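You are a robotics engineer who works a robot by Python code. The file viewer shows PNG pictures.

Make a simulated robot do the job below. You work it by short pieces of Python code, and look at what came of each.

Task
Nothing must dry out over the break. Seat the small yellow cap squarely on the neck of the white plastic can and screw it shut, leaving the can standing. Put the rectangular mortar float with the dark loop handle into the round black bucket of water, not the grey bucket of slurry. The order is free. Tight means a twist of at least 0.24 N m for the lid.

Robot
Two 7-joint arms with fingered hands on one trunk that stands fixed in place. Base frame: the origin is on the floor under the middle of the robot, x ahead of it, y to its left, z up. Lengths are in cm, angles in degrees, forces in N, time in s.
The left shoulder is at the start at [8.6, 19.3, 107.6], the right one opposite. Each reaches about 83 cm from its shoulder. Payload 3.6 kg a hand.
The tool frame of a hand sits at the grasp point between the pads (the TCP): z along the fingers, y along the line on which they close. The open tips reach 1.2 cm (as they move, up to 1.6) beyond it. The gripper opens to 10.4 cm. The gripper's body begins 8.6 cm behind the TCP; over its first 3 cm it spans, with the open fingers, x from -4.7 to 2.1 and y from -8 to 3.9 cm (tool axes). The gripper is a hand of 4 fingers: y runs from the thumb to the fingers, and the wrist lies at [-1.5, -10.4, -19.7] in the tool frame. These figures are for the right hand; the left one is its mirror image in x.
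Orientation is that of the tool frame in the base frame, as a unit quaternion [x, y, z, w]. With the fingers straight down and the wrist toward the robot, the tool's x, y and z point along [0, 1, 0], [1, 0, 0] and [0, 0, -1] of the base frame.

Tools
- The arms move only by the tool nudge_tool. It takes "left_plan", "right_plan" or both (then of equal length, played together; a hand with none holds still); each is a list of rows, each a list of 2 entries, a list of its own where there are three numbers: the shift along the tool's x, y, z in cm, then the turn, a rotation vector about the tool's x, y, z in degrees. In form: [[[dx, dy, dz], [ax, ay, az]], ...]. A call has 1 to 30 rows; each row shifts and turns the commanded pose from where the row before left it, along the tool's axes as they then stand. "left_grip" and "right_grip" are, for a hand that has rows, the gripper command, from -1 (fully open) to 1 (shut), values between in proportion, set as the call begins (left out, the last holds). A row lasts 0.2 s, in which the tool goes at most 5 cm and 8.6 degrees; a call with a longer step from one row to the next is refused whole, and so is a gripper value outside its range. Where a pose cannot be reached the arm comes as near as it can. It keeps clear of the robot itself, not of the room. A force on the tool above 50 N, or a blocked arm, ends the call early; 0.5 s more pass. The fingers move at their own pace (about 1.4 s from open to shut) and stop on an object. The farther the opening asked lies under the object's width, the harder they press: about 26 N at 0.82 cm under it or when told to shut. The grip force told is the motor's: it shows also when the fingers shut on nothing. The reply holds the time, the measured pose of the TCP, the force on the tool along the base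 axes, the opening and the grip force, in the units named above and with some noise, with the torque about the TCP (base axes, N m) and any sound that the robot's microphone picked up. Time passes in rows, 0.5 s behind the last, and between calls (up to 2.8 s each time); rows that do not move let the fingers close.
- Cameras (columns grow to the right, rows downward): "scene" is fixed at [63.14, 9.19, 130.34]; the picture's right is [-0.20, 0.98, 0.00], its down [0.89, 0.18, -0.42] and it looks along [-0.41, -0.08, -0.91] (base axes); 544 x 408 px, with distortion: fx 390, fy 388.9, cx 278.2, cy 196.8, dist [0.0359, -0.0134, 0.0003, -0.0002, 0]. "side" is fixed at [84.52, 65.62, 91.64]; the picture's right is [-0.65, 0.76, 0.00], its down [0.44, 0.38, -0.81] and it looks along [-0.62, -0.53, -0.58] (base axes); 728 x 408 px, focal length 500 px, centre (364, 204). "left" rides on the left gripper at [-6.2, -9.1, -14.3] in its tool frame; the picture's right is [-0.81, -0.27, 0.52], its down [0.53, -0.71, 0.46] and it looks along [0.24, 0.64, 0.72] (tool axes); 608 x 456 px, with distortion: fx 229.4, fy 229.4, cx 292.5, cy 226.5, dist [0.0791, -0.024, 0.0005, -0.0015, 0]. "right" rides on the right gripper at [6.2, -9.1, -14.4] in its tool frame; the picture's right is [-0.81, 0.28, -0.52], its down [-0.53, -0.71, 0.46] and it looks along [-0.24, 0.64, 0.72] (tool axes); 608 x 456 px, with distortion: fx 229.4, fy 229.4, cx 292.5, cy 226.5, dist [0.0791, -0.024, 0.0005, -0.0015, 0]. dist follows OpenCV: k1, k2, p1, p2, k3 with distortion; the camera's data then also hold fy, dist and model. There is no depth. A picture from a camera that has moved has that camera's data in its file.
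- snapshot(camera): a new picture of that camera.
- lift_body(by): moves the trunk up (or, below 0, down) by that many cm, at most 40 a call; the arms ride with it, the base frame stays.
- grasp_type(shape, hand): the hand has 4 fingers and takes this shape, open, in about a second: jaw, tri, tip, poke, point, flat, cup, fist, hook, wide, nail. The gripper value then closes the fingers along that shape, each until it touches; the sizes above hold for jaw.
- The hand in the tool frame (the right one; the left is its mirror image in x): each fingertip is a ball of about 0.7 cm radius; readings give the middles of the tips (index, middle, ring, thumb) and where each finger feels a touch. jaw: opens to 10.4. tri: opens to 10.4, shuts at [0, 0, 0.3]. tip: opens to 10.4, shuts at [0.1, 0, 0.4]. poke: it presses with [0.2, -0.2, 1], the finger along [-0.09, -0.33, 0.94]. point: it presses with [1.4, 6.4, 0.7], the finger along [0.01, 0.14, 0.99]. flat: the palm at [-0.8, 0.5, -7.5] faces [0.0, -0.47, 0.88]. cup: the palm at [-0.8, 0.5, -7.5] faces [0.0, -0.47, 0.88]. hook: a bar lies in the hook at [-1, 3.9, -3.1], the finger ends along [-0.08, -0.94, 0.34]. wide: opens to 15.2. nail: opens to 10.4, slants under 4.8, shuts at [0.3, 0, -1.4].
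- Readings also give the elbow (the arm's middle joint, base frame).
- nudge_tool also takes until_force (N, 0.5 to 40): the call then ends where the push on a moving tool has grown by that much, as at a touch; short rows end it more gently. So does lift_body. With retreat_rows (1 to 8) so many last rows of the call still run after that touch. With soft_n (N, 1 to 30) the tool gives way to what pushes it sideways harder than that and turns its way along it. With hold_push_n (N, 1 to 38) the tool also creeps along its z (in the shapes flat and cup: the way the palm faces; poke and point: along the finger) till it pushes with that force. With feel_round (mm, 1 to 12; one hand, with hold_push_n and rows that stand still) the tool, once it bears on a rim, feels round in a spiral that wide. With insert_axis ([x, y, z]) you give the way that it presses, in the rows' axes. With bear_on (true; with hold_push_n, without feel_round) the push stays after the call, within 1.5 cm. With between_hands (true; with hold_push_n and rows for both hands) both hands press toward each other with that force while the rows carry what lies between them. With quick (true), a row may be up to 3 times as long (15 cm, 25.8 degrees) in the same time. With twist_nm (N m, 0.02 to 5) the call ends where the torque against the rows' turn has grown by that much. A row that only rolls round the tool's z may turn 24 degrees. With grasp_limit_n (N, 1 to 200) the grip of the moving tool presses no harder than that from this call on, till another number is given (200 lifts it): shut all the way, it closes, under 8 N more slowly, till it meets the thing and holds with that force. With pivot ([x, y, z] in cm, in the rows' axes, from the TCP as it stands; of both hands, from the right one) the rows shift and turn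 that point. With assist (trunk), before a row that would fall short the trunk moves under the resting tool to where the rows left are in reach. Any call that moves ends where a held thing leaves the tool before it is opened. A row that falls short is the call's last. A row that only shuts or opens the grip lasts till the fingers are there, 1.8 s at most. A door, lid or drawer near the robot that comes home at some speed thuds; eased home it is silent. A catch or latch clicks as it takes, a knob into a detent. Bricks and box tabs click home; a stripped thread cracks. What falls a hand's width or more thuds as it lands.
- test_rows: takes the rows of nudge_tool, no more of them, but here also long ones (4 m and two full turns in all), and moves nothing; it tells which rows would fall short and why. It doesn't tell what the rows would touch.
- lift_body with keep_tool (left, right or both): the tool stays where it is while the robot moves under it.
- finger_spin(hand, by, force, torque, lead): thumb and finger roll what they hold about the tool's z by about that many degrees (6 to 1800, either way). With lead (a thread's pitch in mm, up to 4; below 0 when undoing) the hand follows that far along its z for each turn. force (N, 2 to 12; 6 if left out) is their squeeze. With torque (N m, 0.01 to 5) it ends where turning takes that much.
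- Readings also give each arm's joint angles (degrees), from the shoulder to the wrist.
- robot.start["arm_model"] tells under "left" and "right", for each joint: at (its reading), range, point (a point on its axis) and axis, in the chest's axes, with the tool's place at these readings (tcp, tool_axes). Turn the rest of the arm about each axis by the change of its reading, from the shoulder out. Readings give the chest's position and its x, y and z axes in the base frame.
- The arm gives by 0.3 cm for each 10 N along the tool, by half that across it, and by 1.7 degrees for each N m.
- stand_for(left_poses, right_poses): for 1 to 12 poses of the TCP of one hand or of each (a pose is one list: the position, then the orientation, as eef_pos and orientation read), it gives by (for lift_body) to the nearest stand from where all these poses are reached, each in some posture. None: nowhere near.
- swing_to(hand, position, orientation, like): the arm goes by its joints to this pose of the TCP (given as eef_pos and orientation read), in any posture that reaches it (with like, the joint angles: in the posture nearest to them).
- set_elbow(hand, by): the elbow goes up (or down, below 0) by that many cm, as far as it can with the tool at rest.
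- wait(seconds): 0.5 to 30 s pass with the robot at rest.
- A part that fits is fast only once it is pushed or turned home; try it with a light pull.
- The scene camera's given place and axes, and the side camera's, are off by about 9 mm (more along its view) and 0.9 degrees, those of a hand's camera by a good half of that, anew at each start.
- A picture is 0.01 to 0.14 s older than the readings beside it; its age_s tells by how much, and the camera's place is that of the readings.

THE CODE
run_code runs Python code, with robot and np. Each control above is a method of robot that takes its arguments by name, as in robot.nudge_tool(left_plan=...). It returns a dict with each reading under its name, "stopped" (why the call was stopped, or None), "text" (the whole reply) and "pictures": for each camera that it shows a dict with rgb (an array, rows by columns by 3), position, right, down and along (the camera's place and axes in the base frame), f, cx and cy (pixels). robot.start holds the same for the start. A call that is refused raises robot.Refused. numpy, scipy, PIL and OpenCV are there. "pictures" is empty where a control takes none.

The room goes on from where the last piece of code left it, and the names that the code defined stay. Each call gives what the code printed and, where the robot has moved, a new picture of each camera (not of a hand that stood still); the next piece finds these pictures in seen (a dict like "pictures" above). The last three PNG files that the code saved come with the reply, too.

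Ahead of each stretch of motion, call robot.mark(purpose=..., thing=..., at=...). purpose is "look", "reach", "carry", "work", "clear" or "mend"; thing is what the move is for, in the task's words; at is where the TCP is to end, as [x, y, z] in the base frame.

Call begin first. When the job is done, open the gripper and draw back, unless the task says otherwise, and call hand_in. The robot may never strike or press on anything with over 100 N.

Request:
begin()

```text
The code runs in /workdir/runs/start0.
t: 0.0
left_eef_pos: [34.88, -6.49, 56.7]
left_orientation: [0.707, 0.707, 0.0, 0.0]
left_contact_force: [-0.1, 0.4, -0.8]
left_torque: [0.04, 0.02, 0.03]
left_opening: 10.38
left_finger_force: 0.0
left_shape: jaw
left_fingertips: [[-0.57, 5.73, 0.28], [1.15, 5.87, 0.43], [2.8, 6.03, 0.04], [0.04, -5.87, 0.21]]
left_joint angles: [20.7, -4.2, -44.4, 101.3, -38.2, -67.6, 46.5]
left_elbow: [3.64, 14.89, 77.04]
right_eef_pos: [22.83, -35.24, 54.64]
right_orientation: [0.706, 0.709, 0.0, 0.001]
right_contact_force: [-0.2, -0.2, -0.1]
right_torque: [0.0, 0.0, 0.03]
right_opening: 10.36
right_finger_force: 0.0
right_shape: jaw
right_fingertips: [[0.64, 5.84, 0.31], [-1.1, 5.85, 0.43], [-2.86, 5.92, -0.04], [0.0, -5.9, 0.21]]
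right_joint angles: [-24.3, 40.8, 7.5, 113.9, 12.0, -20.2, 29.9]
right_elbow: [-9.86, -39.99, 93.07]
trunk travel left (down, up): [-30.6, 23.0]
chest position: [6.89, 0.01, 108.63]
chest axes: [[0.8296, 0.0002, -0.5584], [-0.0002, 1.0, 0.0], [0.5584, 0.0001, 0.8296]]
at 0 s; pictures: scene, right, left, side
```

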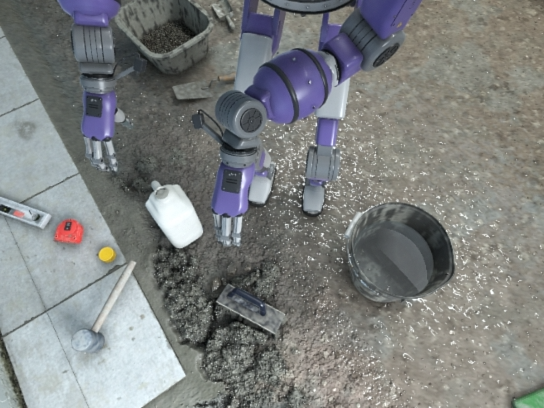

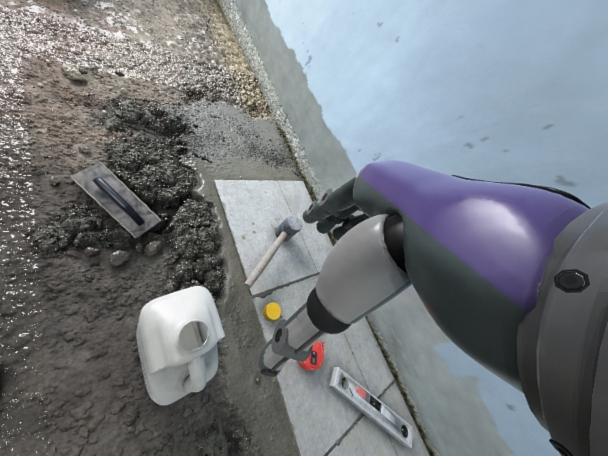

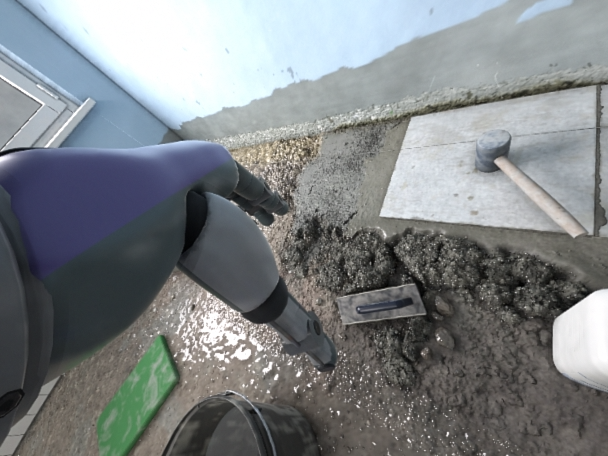

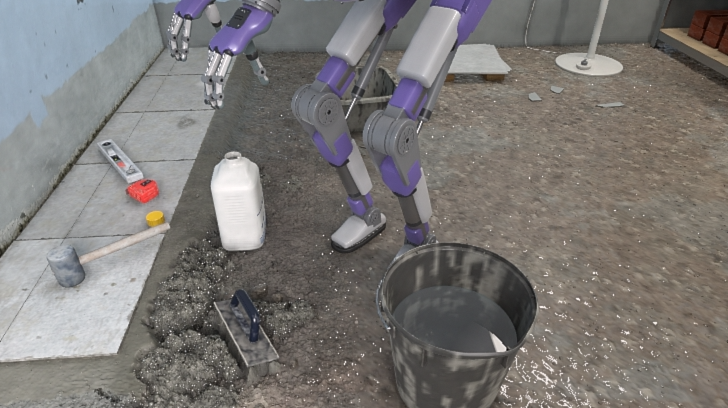

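```python
import numpy as np, cv2, json
from PIL import Image
S=robot.start
print(S.keys())
for k,p in S['pictures'].items():
    print(k,{a:b for a,b in p.items() if a!='rgb'})
print(json.dumps(S['arm_model'],default=str))
def crop(p,box,sc,name,grid=10):
    x0,y0,x1,y1=box
    im=cv2.resize(np.ascontiguousarray(p['rgb'][y0:y1,x0:x1]),None,fx=sc,fy=sc,interpolation=cv2.INTER_CUBIC)
    if grid:
        for x in range((x0//grid+1)*grid,x1,grid):
            X=int((x-x0+0.5)*sc); cv2.line(im,(X,0),(X,8),(255,255,0),1); cv2.putText(im,str(x),(X-12,20),0,0.35,(255,255,0),1)
        for y in range((y0//grid+1)*grid,y1,grid):
            Y=int((y-y0+0.5)*sc); cv2.line(im,(0,Y),(8,Y),(255,255,0),1); cv2.putText(im,str(y),(10,Y+4),0,0.35,(255,255,0),1)
    Image.fromarray(im).save(name)
    return im
P=S['pictures']
crop(P['scene'],(40,150,310,360),4,'a.png')
crop(P['side'],(110,130,330,400),4,'b.png')
crop(P['right'],(50,140,350,430),3,'c.png',20)
```

```text
dict_keys(['stopped', 'text', 't', 'left_eef_pos', 'left_orientation', 'left_contact_force', 'left_torque', 'left_opening', 'left_finger_force', 'left_shape', 'left_fingertips', 'left_joint angles', 'left_elbow', 'right_eef_pos', 'right_orientation', 'right_contact_force', 'right_torque', 'right_opening', 'right_finger_force', 'right_shape', 'right_fingertips', 'right_joint angles', 'right_elbow', 'trunk travel left (down, up)', 'chest position', 'chest axes', 'pictures', 'arm_model'])
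scene {'position': array([ 63.14,   9.19, 130.34]), 'right': array([-0.1958,  0.9806,  0.    ]), 'down': array([ 0.8908,  0.1779, -0.4182]), 'along': array([-0.4101, -0.0819, -0.9084]), 'f': 390.0, 'cx': 278.2, 'cy': 196.8, 'fy': 388.9, 'dist': array([ 0.0359, -0.0134,  0.0003, -0.0002,  0.    ]), 'model': 'radial', 'age_s': 0.08}
right {'position': array([ 13.81, -29.1 ,  69.06]), 'right': array([ 0.2766, -0.8102,  0.5167]), 'down': array([-0.7126, -0.5337, -0.4553]), 'along': array([ 0.6448, -0.2423, -0.725 ]), 'f': 229.4, 'cx': 292.5, 'cy': 226.5, 'fy': 229.4, 'dist': array([ 0.0791, -0.024 ,  0.0005, -0.0015,  0.    ]), 'model': 'radial', 'age_s': 0.087}
left {'position': array([ 25.8 , -12.72,  71.14]), 'right': array([-0.2753, -0.8107, -0.5167]), 'down': array([-0.7132,  0.5326, -0.4558]), 'along': array([ 0.6447,  0.243 , -0.7248]), 'f': 229.4, 'cx': 292.5, 'cy': 226.5, 'fy': 229.4, 'dist': array([ 0.0791, -0.024 ,  0.0005, -0.0015,  0.    ]), 'model': 'radial', 'age_s': 0.087}
side {'position': array([84.52, 65.62, 91.64]), 'right': array([-0.6538,  0.7566,  0.    ]), 'down': array([ 0.4396,  0.3799, -0.8139]), 'along': array([-0.6158, -0.5321, -0.581 ]), 'f': 499.8, 'cx': 364.0, 'cy': 204.0, 'age_s': 0.093}
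{"left": {"at": [20.72, -4.21, -44.42, 101.26, -38.19, -67.58, 46.48], "range": [[-66.0, 170.0], [-23.0, 147.0], [-147.0, 147.0], [2.0, 144.0], [-164.0, 164.0], [-115.0, 115.0], [-172.0, 172.0]], "point": [[2.0, 12.46, 0.0], [2.0, 19.26, 0.0], [5.3, 18.57, -8.73], [14.9, 14.94, -28.23], [21.52, 8.15, -26.33], [32.66, -4.97, -16.98], [37.85, -4.97, -18.78]], "axis": [[0.0, -1.0, 0.0], [0.9353, 0.0, 0.3538], [-0.3529, 0.0734, 0.9328], [-0.6732, -0.7123, -0.1986], [-0.5685, 0.6702, -0.4771], [-0.2367, -0.6886, -0.6854], [-0.9452, -0.0001, 0.3265]], "slides": [false, false, false, false, false, false, false], "tcp": [52.33, -6.47, -27.51], "tool_axes": [[-0.0001, 1.0, 0.0], [0.8296, 0.0001, 0.5584], [0.5584, 0.0001, -0.8296]]}, "right": {"at": [-24.33, 40.83, 7.53, 113.87, 12.04, -20.25, 29.87], "range": [[-66.0, 170.0], [-23.0, 147.0], [-147.0, 147.0], [2.0, 144.0], [-164.0, 164.0], [-115.0, 115.0], [-172.0, 172.0]], "point": [[2.0, -12.46, 0.0], [2.0, -19.26, 0.0], [-0.92, -25.38, -6.45], [-4.99, -39.95, -22.48], [4.36, -40.2, -24.92], [23.64, -36.8, -25.37], [28.84, -36.79, -27.17]], "axis": [[0.0, -1.0, 0.0], [-0.9112, 0.0, 0.412], [-0.3117, -0.6538, -0.6895], [0.1477, -0.7502, 0.6445], [0.9845, 0.174, -0.0231], [0.1642, -0.8668, 0.4709], [0.9451, 0.0015, -0.3269]], "slides": [false, false, false, false, false, false, false], "tcp": [43.31, -35.27, -35.91], "tool_axes": [[-0.0016, 1.0, -0.0003], [0.8298, 0.0015, 0.5581], [0.5581, 0.0007, -0.8298]]}}
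at 0 s; pictures: a.png, b.png, c.png
```

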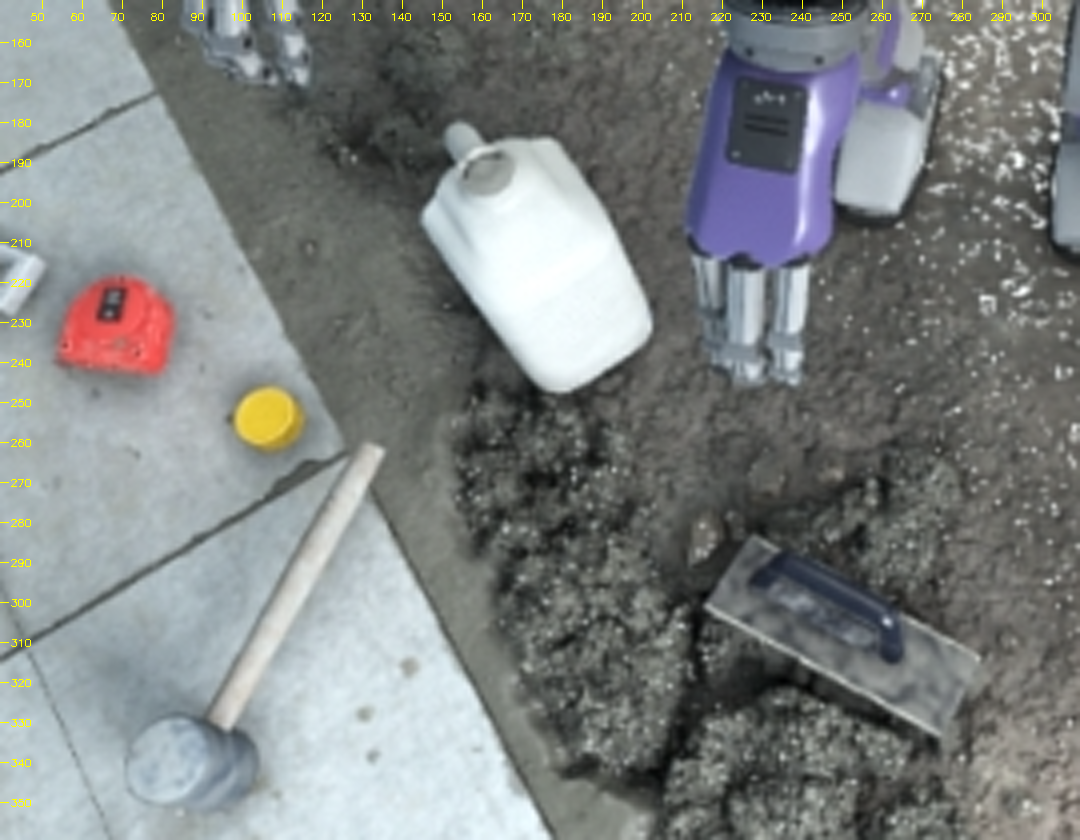

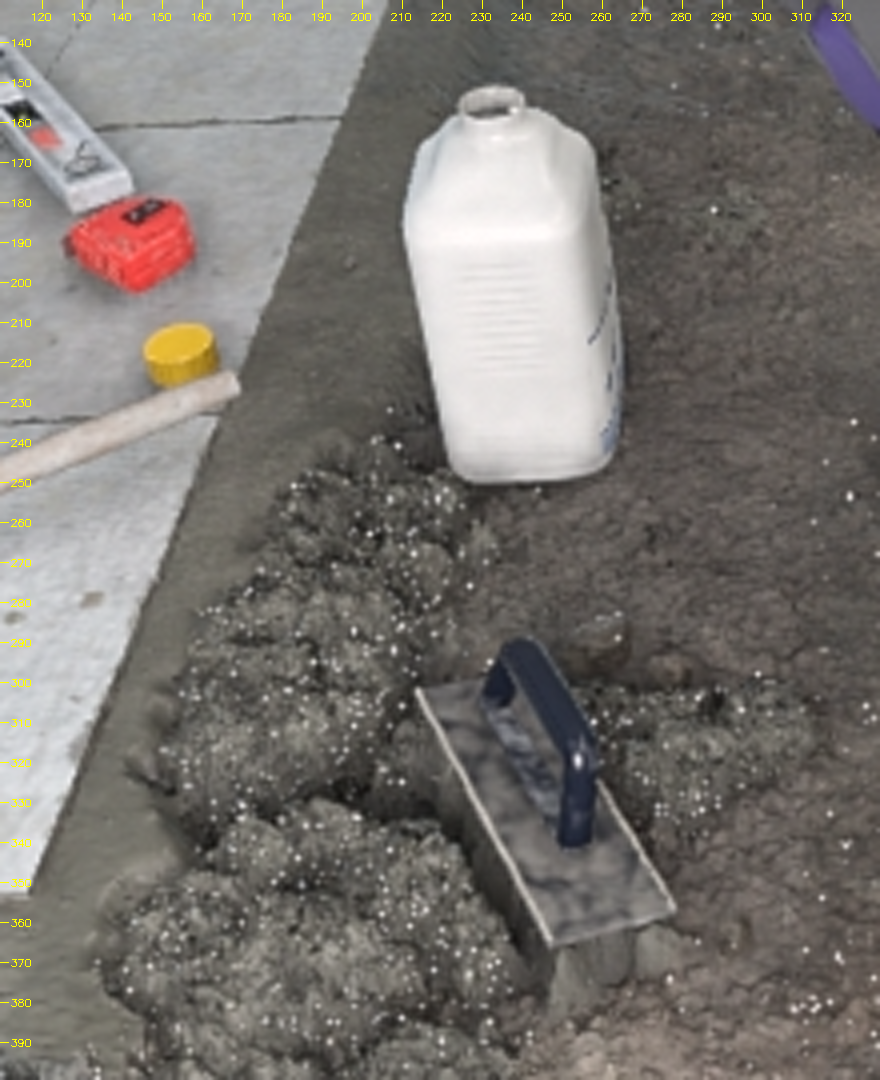

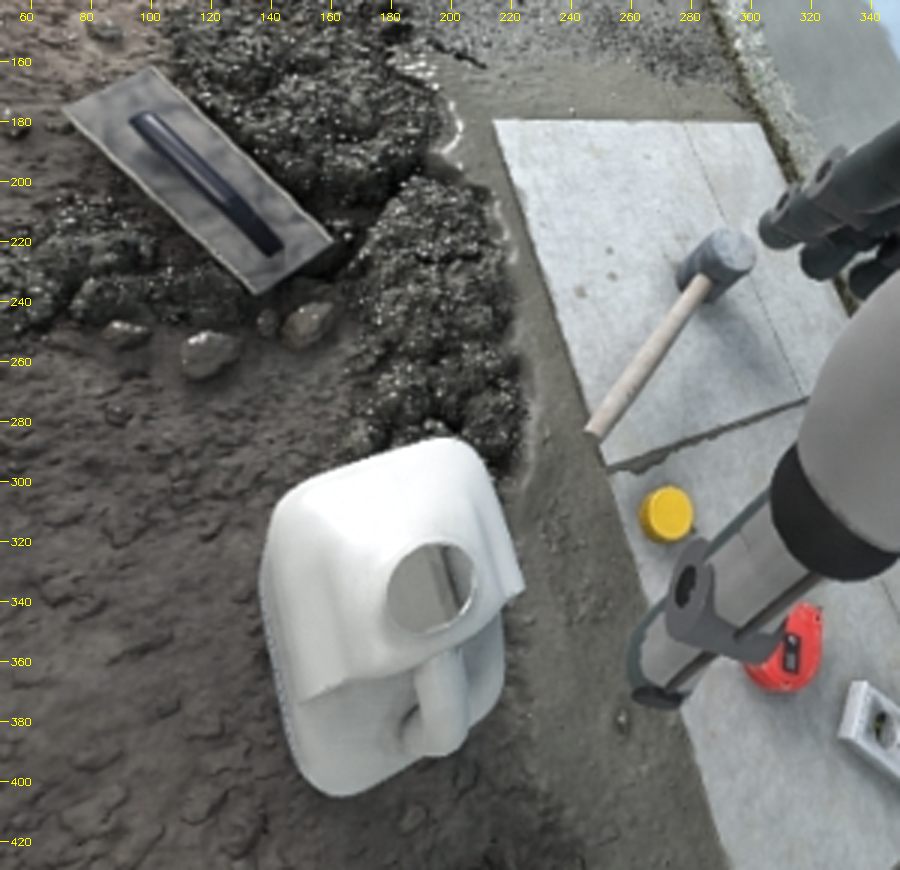

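```python
from scipy.spatial.transform import Rotation as Rot
from scipy.optimize import least_squares
np.set_printoptions(precision=2,suppress=True,linewidth=150)
def KD(p):
    K=np.array([[p['f'],0,p['cx']],[0,p.get('fy',p['f']),p['cy']],[0,0,1.]])
    return K,np.array(p.get('dist',np.zeros(5)),float)
def camR(p):
    R=np.array([p['right'],p['down'],p['along']],float); u,s,vt=np.linalg.svd(R); return u@vt
def ray(p,uv):
    K,D=KD(p)
    n=cv2.undistortPointsIter(np.array([[uv]],float),K,D,None,None,(3,100,1e-10))[0,0]
    d=camR(p).T@np.array([n[0],n[1],1]); return np.array(p['position'],float),d/np.linalg.norm(d)
def proj(p,X):
    K,D=KD(p); X=np.atleast_2d(np.array(X,float))
    Xc=(X-p['position'])@camR(p).T
    return cv2.projectPoints(Xc,np.zeros(3),np.zeros(3),K,D)[0][:,0]
def tri(obs):
    A=np.zeros((3,3));b=np.zeros(3)
    for p,uv in obs:
        o,d=ray(p,uv); M=np.eye(3)-np.outer(d,d); A+=M;b+=M@o
    X=np.linalg.solve(A,b)
    return X,[np.round(proj(p,X)[0]-uv,1).tolist() for p,uv in obs]
def onz(p,uv,z):
    o,d=ray(p,uv); return o+d*(z-o[2])/d[2]
sc,sd,rc,lc=P['scene'],P['side'],P['right'],P['left']
crop(lc,(320,260,450,350),7,'a.png')
crop(sc,(330,190,470,315),7,'b.png')
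crop(sd,(360,225,560,408),5,'c.png')
print('cap',tri([(sc,(106,253.5)),(sd,(154,215)),(rc,(272.5,310))]))
print('neck',tri([(sc,(161,192.5)),(sd,(232.3,154.5)),(rc,(193,335))]))
print('float c1',tri([(sc,(216,300.5)),(sd,(213.5,301.5)),(rc,(161,220))]))
print('float c2',tri([(sc,(228,283)),(rc,(135.5,237.5))]))
print('float c3',tri([(sc,(284.5,314)),(sd,(278.5,357)),(rc,(71,176))]))
print('float c4',tri([(sc,(274.5,333.5)),(sd,(247.5,366)),(rc,(101,162))]))
print('mallet end',tri([(sc,(133,261.5)),(sd,(168,225)),(rc,(247.5,284.5))]))
```

```text
cap (array([ 38.01, -52.98,   7.14]), [[-0.8, -1.1], [-0.5, 0.6], [-0.9, -0.6]])
neck (array([ 21.32, -34.4 ,  26.43]), [[-0.3, -0.9], [-0.4, 0.7], [-0.4, -0.8]])
float c1 (array([ 45.85, -14.41,   5.48]), [[-1.0, 0.3], [-0.9, 0.0], [-2.1, 0.1]])
float c2 (array([ 39.49, -12.5 ,   3.29]), [[-1.1, 0.5], [-1.9, 0.0]])
float c3 (array([45.5 ,  7.52,  3.56]), [[-0.5, 0.7], [-1.4, -0.1], [-3.1, 0.2]])
float c4 (array([51.96,  5.6 ,  5.43]), [[-0.7, 0.7], [-1.6, -0.2], [-3.1, 0.1]])
mallet end (array([ 39.54, -42.37,   9.98]), [[-1.0, -0.8], [-1.1, 0.3], [-1.8, -0.2]])
at 0 s; pictures: a.png, b.png, c.png
```

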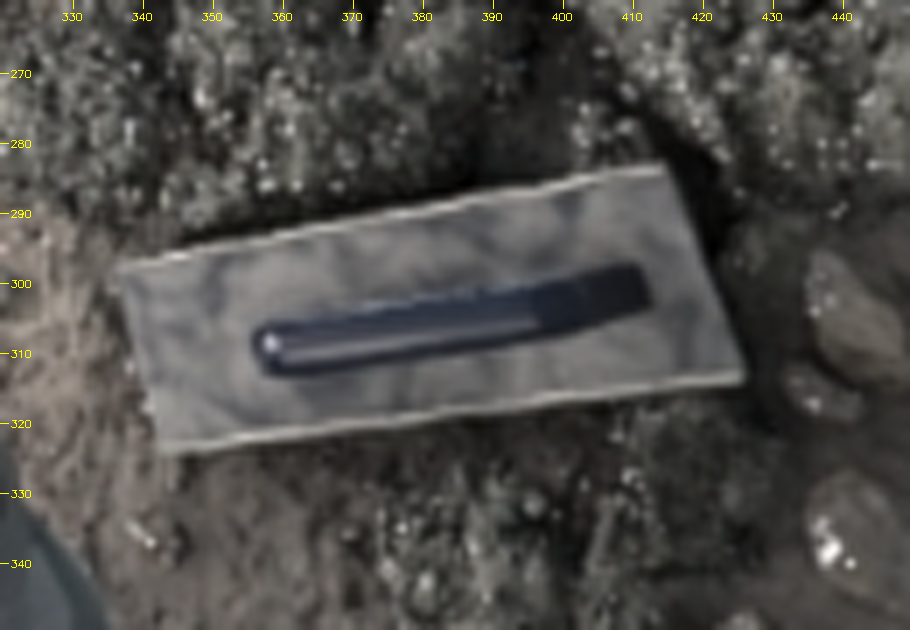

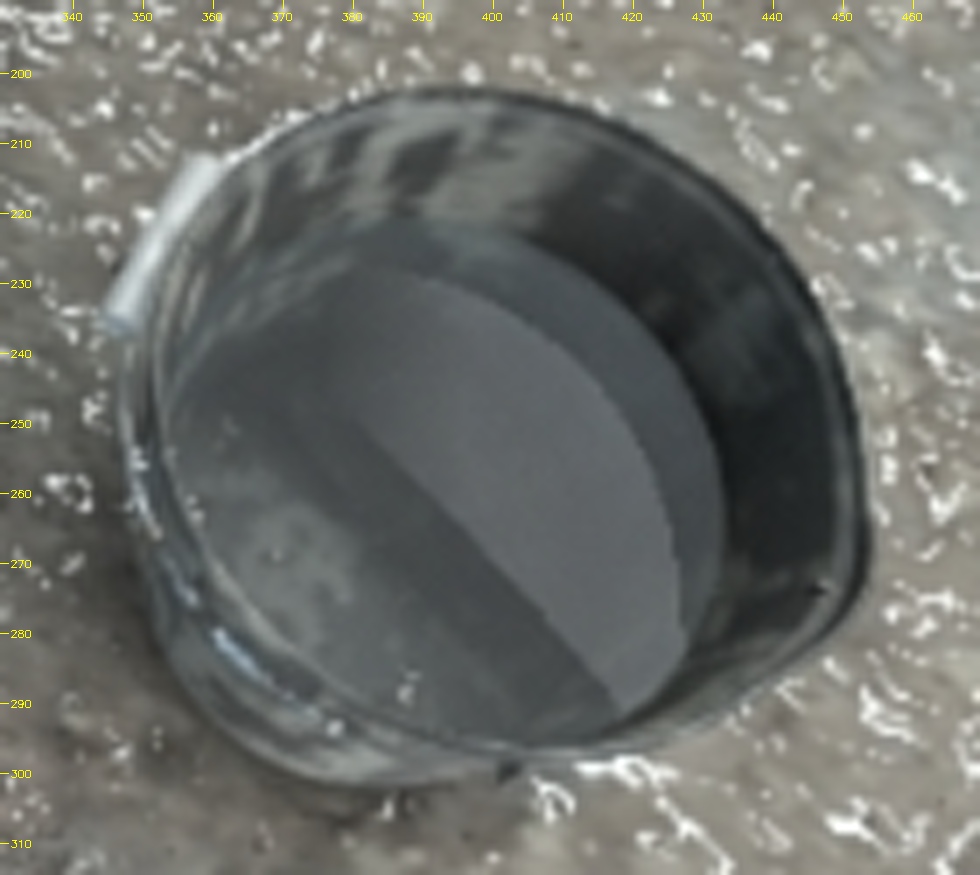

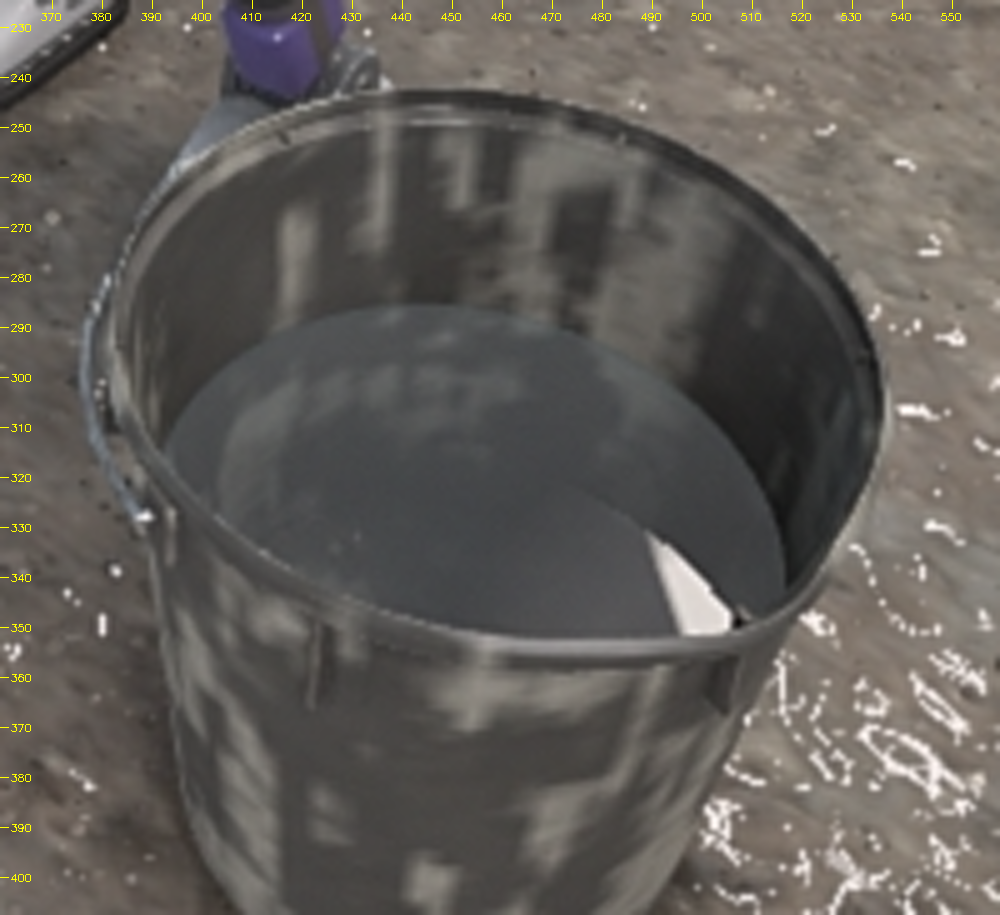

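```python
def avgsnap(cam,n=6):
    ims=[]
    for i in range(n):
        r=robot.snapshot(camera=cam); p=r['pictures'][cam]; ims.append(p['rgb'].astype(float))
    q=dict(p); q['rgb']=np.clip(np.mean(ims,0)+.5,0,255).astype(np.uint8); return q
A0={c:avgsnap(c) for c in ['scene','side','left','right']}
for c in A0: print(c,A0[c]['position'],A0[c]['along'])
crop(A0['left'],(320,90,608,400),4,'a.png')
crop(A0['right'],(125,270,300,415),7,'b.png')
crop(A0['side'],(130,140,280,260),8,'c.png')
```

```text
scene [ 63.14   9.19 130.34] [-0.41 -0.08 -0.91]
side [84.52 65.62 91.64] [-0.62 -0.53 -0.58]
left [ 25.8  -12.72  71.14] [ 0.64  0.24 -0.72]
right [ 13.81 -29.1   69.06] [ 0.64 -0.24 -0.72]
at 0 s; pictures: a.png, b.png, c.png
```

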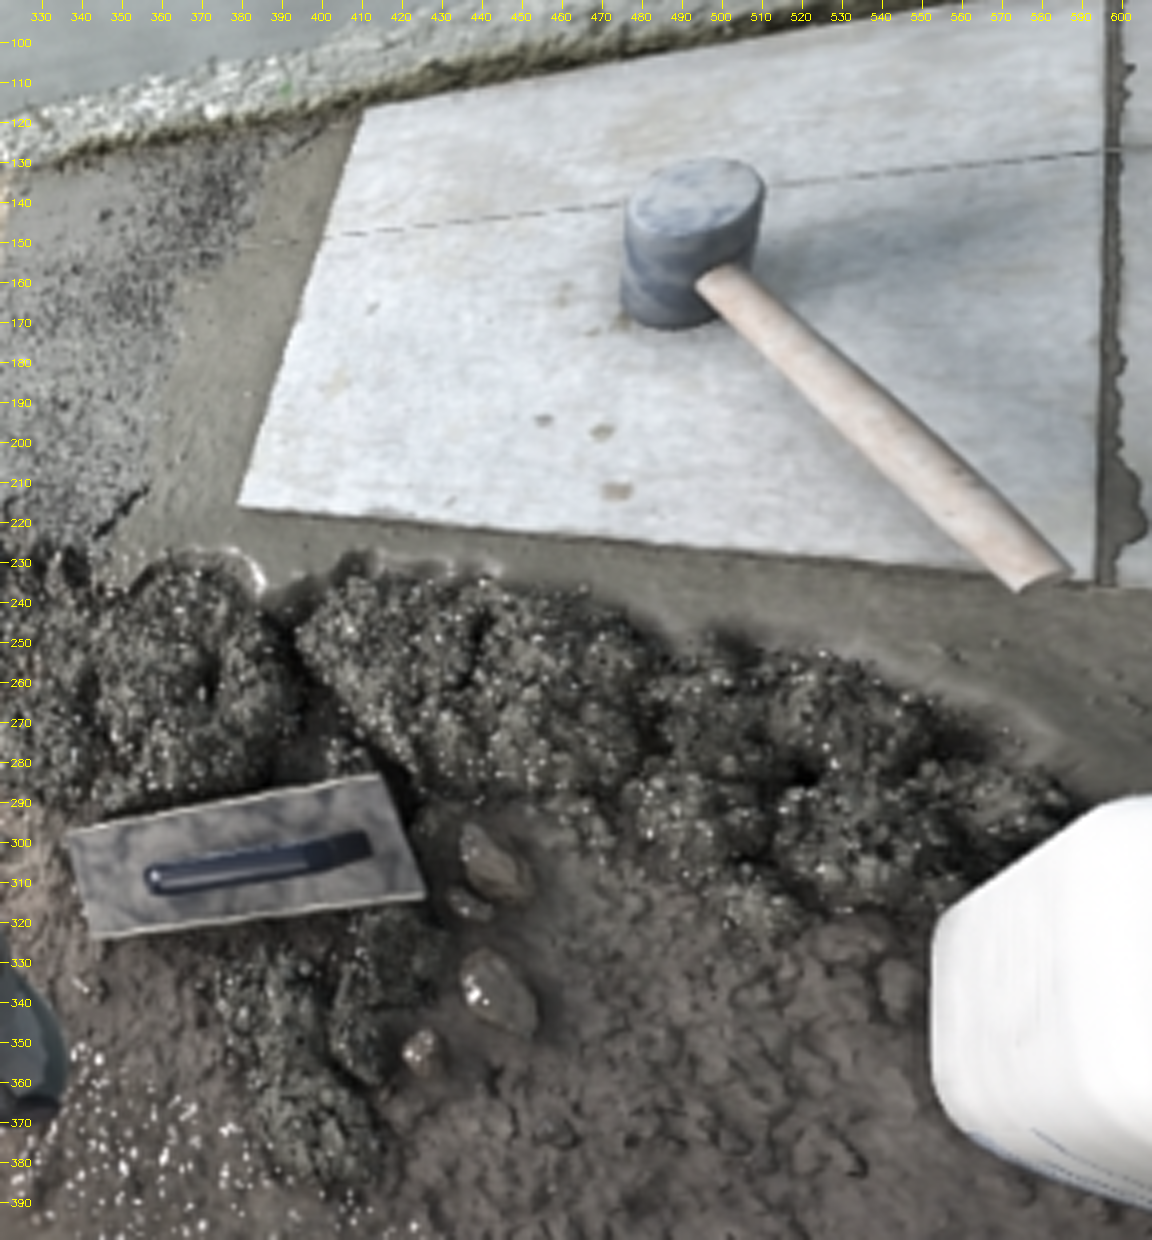

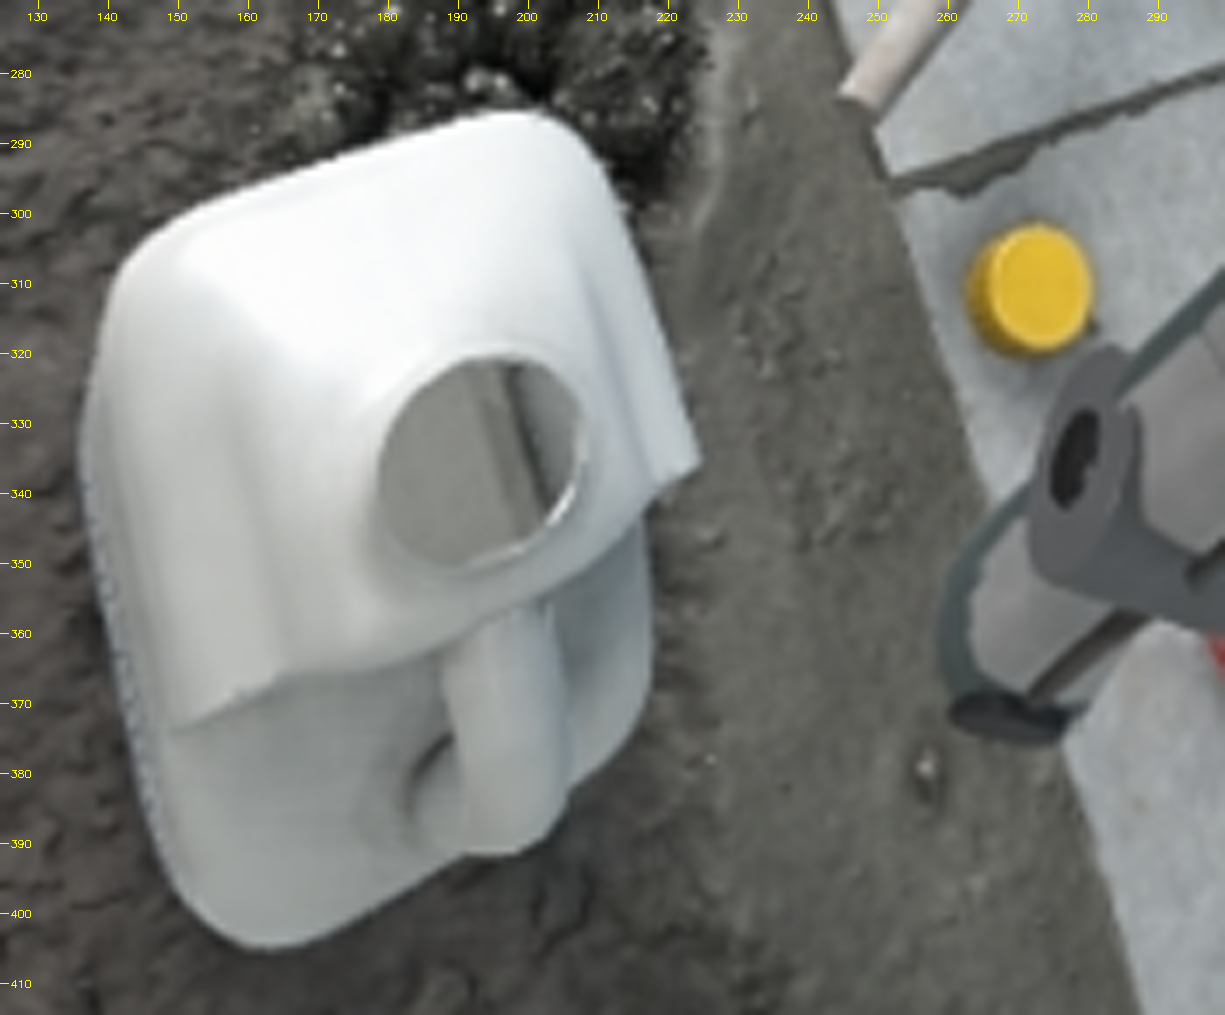

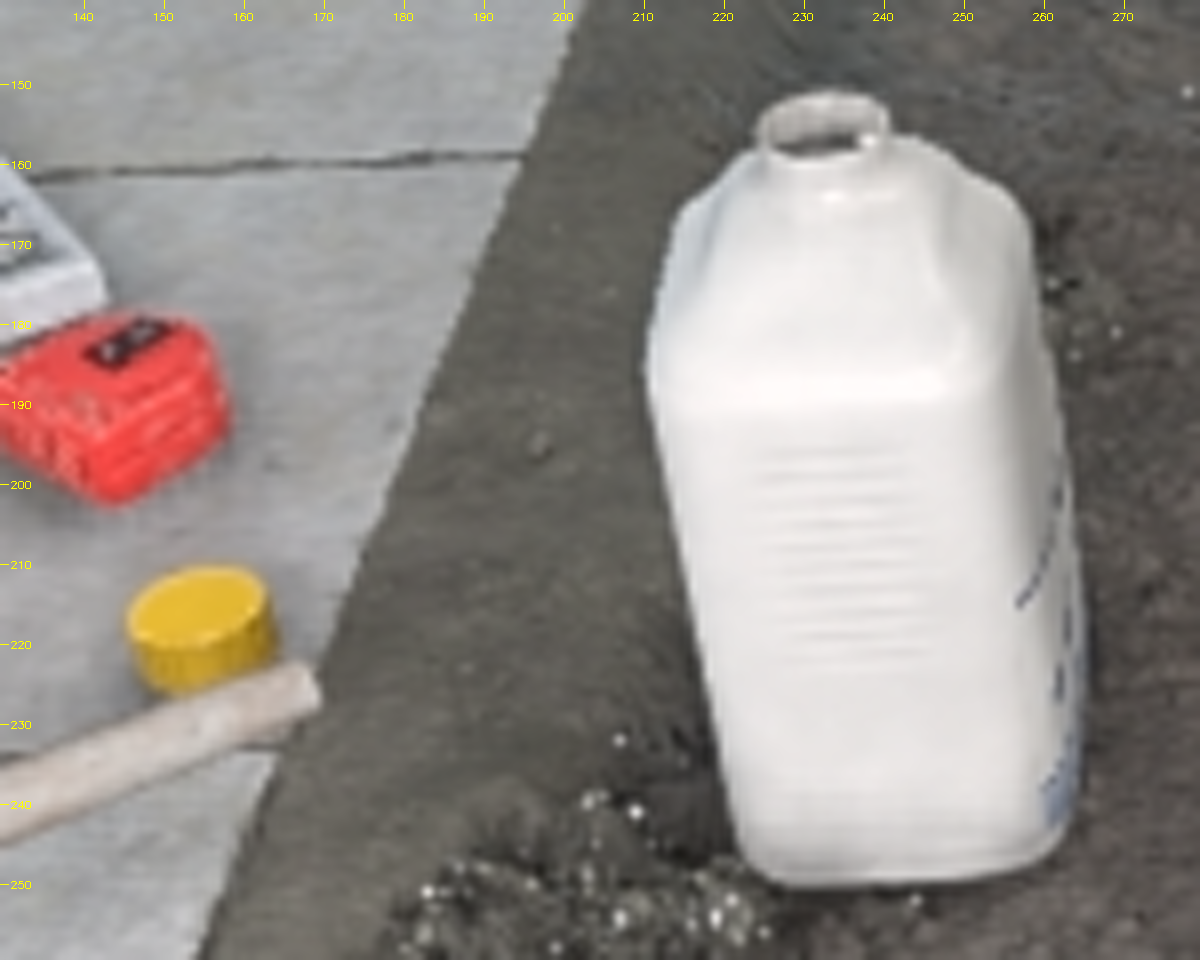

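```python
crop(A0['scene'],(50,170,300,408),5,'a.png')
crop(A0['side'],(30,200,300,400),5,'b.png')
crop(A0['right'],(60,150,330,325),5,'c.png')
```

```text
at 0 s; pictures: a.png, b.png, c.png
```

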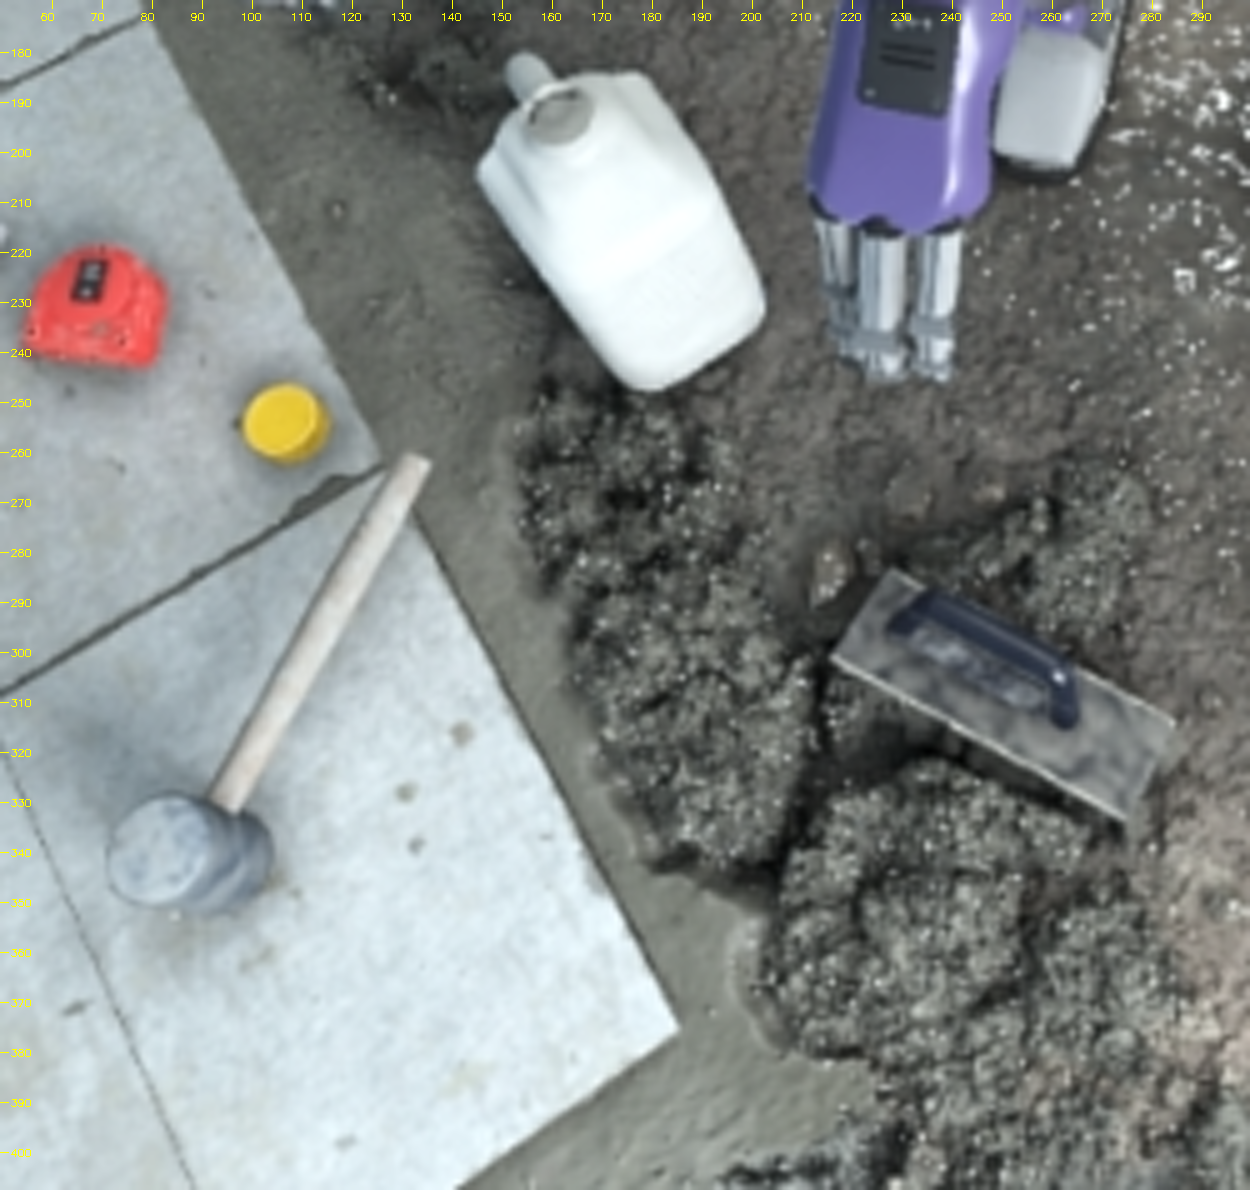

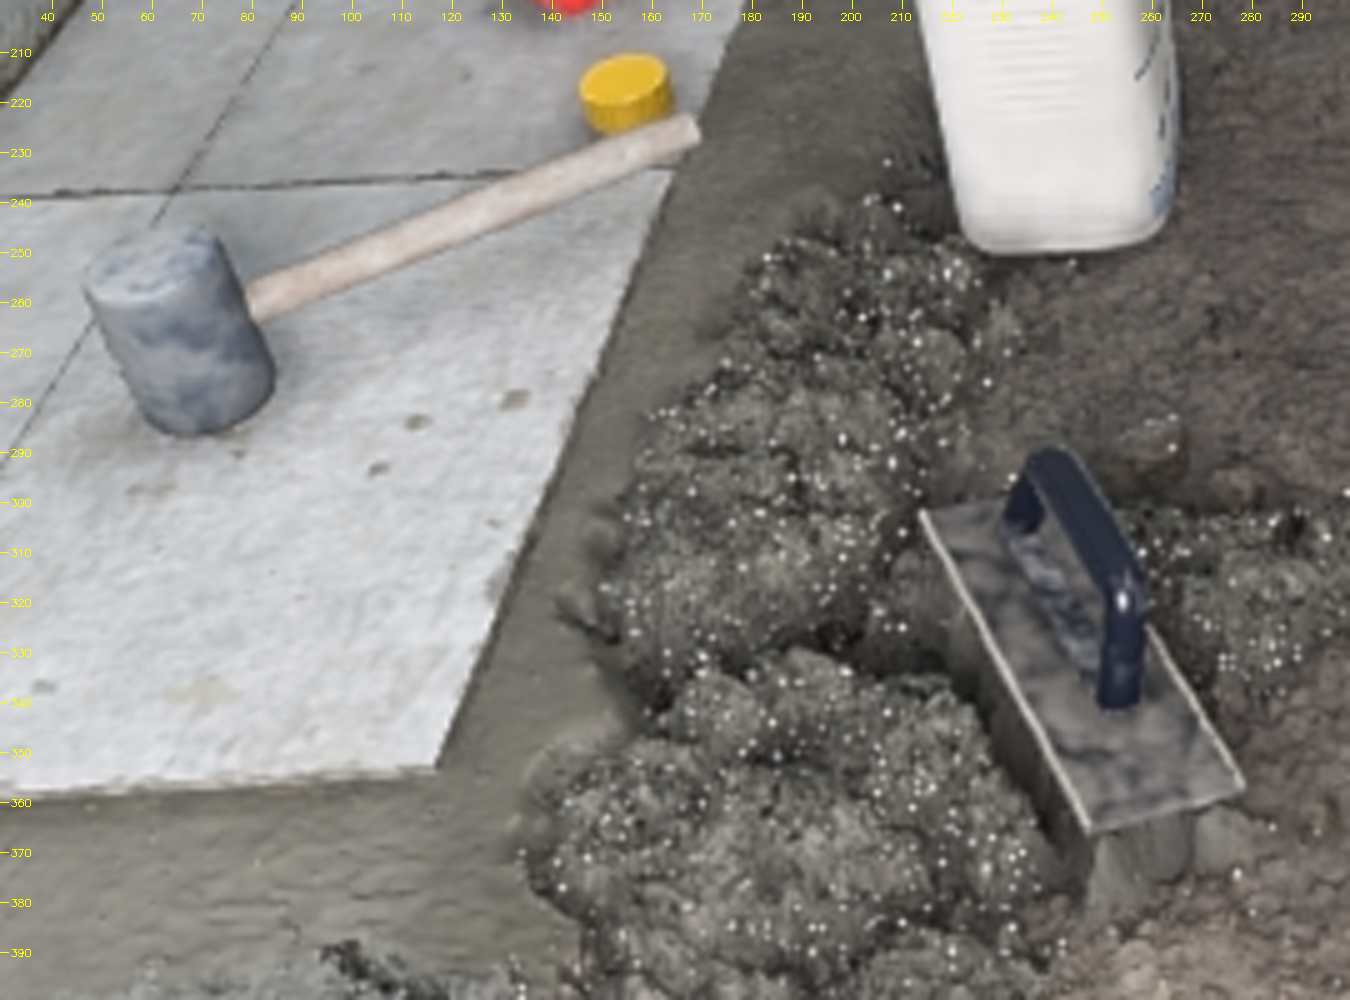

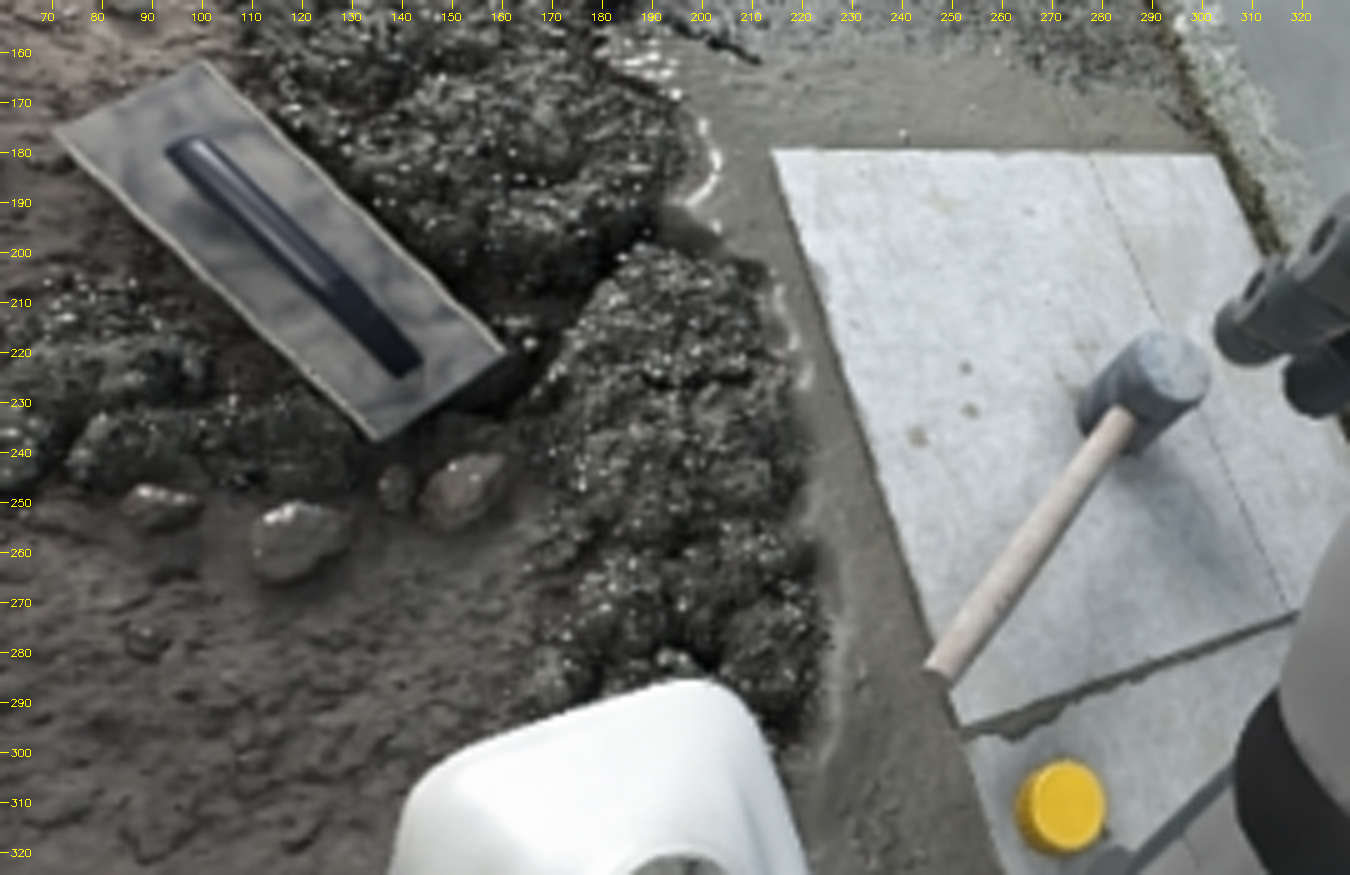

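```python
CAMS=['scene','side','left','right']
corr={c:np.zeros(6) for c in CAMS}
def fixcam(p,c,e=None):
    e=corr[c] if e is None else e
    R=camR(p); q=dict(p)
    q['position']=np.array(p['position'])+R.T@e[:3]
    R2=Rot.from_rotvec(np.radians(e[3:])).as_matrix()@R
    q['right'],q['down'],q['along']=R2
    return q
OBS=[]
def add(name,p,c,uv,s=0.5): OBS.append((name,p,c,np.array(uv,float),s))
d={'scene':dict(slab=(185.5,375.1),s1=(141.9,316.3),s2=(130.5,328.1),s3=(132.7,338.5),cap=(105.7,253.3),neck=(161.1,192.5),mal=(81.5,339.5),c1=(215.5,300.9),c2=(228.1,282.7),c3=(284.7,314.3),c4=(275.5,334.1),stone=(117.1,211.1),lab=(67.5,225.5)),
'side':dict(slab=(116.5,353.3),s1=(132.5,279.3),s2=(112.7,283.9),s3=(105.1,293.3),cap=(154.25,215.25),neck=(232.4,155.0),mal=(58.9,252.5),c1=(213.7,301.5),c3=(278.7,356.7),c4=(247.1,366.1),stone=(197,195),lab=(145.5,182.2)),
'right':dict(slab=(213.9,179.3),s1=(243.1,236.7),s2=(253.3,231.5),s3=(252.5,223.1),cap=(272.9,310.4),neck=(193.2,335.4),mal=(294.1,222.9),c1=(161.3,220.1),c2=(134.7,238.1),c3=(69.9,175.9),c4=(100.1,161.5),stone=(256.7,379.8),lab=(313.6,357)),
'left':dict(slab=(379,215.75),s1=(473.75,212.25),s2=(470,197.5),s3=(455.5,194.5),mal=(493.75,138.75),c1=(414,283),c2=(426.25,314),c3=(342.5,324.5),c4=(336,297.5))}
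for c in d:
    for n,uv in d[c].items(): add(n,A0[c],c,uv)
KNOWN={}
def bundle(verbose=True):
    names=sorted(set(o[0] for o in OBS if o[0] not in KNOWN))
    X0=[tri([(fixcam(o[1],o[2]),o[3]) for o in OBS if o[0]==n])[0] for n in names]
    def res(x):
        e=x[:24].reshape(4,6); X=dict(zip(names,x[24:].reshape(-1,3))); X.update(KNOWN); r=[]
        for n,p,c,uv,s in OBS:
            r+=list((proj(fixcam(p,c,e[CAMS.index(c)]),X[n])[0]-uv)/s)
        for i,c in enumerate(CAMS):
            k=1 if i<2 else 0.55
            r+=list(e[i]/(k*np.array([.5,.5,.8,.55,.55,.55])))
        return np.array(r)
    sol=least_squares(res,np.r_[np.concatenate([corr[c] for c in CAMS]),np.concatenate(X0)],loss='soft_l1',f_scale=2)
    for i,c in enumerate(CAMS): corr[c]=sol.x[6*i:6*i+6]
    X=dict(zip(names,sol.x[24:].reshape(-1,3)))
    sd_=np.sqrt(np.diag(np.linalg.inv(sol.jac.T@sol.jac)))
    if verbose:
        for i,c in enumerate(CAMS): print(c,corr[c],sd_[6*i:6*i+6])
        for i,n in enumerate(names): print(n,X[n],sd_[24+3*i:27+3*i])
        r=sol.fun[:2*len(OBS)].reshape(-1,2); print('rms',np.sqrt((r**2).mean()),[(o[0],o[2],q) for o,q in zip(OBS,r) if np.abs(q).max()>2])
    return X
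X=bundle()
def pose(r,h):
    return np.array(r[h+'_eef_pos'],float),Rot.from_quat(r[h+'_orientation'])
def tips(r,h):
    p,R=pose(r,h); return p+R.apply(np.array(r[h+'_fingertips']))
def overlay(p,pts,box,sc,name,col=(255,0,0),grid=10):
    im=crop(p,box,sc,name,grid)
    for u,v in proj(p,pts):
        if abs(u)<5000 and abs(v)<5000: cv2.circle(im,(int((u-box[0]+.5)*sc),int((v-box[1]+.5)*sc)),2,col,-1)
    Image.fromarray(im).save(name)
T=np.r_[tips(S,'left'),tips(S,'right')]
overlay(fixcam(A0['scene'],'scene'),T,(70,90,280,260),6,'a.png')
overlay(fixcam(A0['side'],'side'),T,(150,0,290,125),8,'b.png')
overlay(fixcam(A0['right'],'right'),T,(240,170,400,400),5,'c.png')
```

```text
scene [-0.05 -0.2  -0.5  -0.15  0.14 -0.6 ] [0.42 0.44 0.52 0.25 0.22 0.23]
side [ 0.01 -0.16  0.29 -0.15  0.12 -0.48] [0.4  0.44 0.65 0.28 0.21 0.27]
left [-0.03  0.07  0.85  0.03  0.21 -0.43] [0.24 0.25 0.39 0.23 0.25 0.25]
right [ 0.09  0.02 -0.21  0.01  0.06  0.49] [0.25 0.25 0.34 0.24 0.22 0.23]
c1 [ 45.54 -14.99   6.  ] [0.39 0.32 0.61]
c2 [ 38.89 -13.05   3.8 ] [0.38 0.32 0.68]
c3 [45.08  6.98  3.82] [0.39 0.35 0.59]
c4 [51.66  5.12  5.75] [0.41 0.34 0.57]
cap [ 37.55 -53.4    8.07] [0.4  0.47 0.75]
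lab [ 31.23 -68.38   9.82] [0.41 0.61 0.83]
mal [ 63.71 -47.33  14.99] [0.46 0.41 0.62]
neck [ 20.94 -34.73  27.03] [0.32 0.31 0.57]
s1 [ 54.13 -35.94   6.42] [0.43 0.37 0.66]
s2 [ 58.04 -38.06   6.41] [0.44 0.38 0.67]
s3 [ 60.75 -36.44   6.41] [0.45 0.38 0.66]
slab [ 67.5  -18.15   6.12] [0.47 0.34 0.61]
stone [ 21.94 -56.56   5.41] [0.39 0.53 0.86]
rms 0.36769670305663926 []
at 0 s; pictures: a.png, b.png, c.png
```

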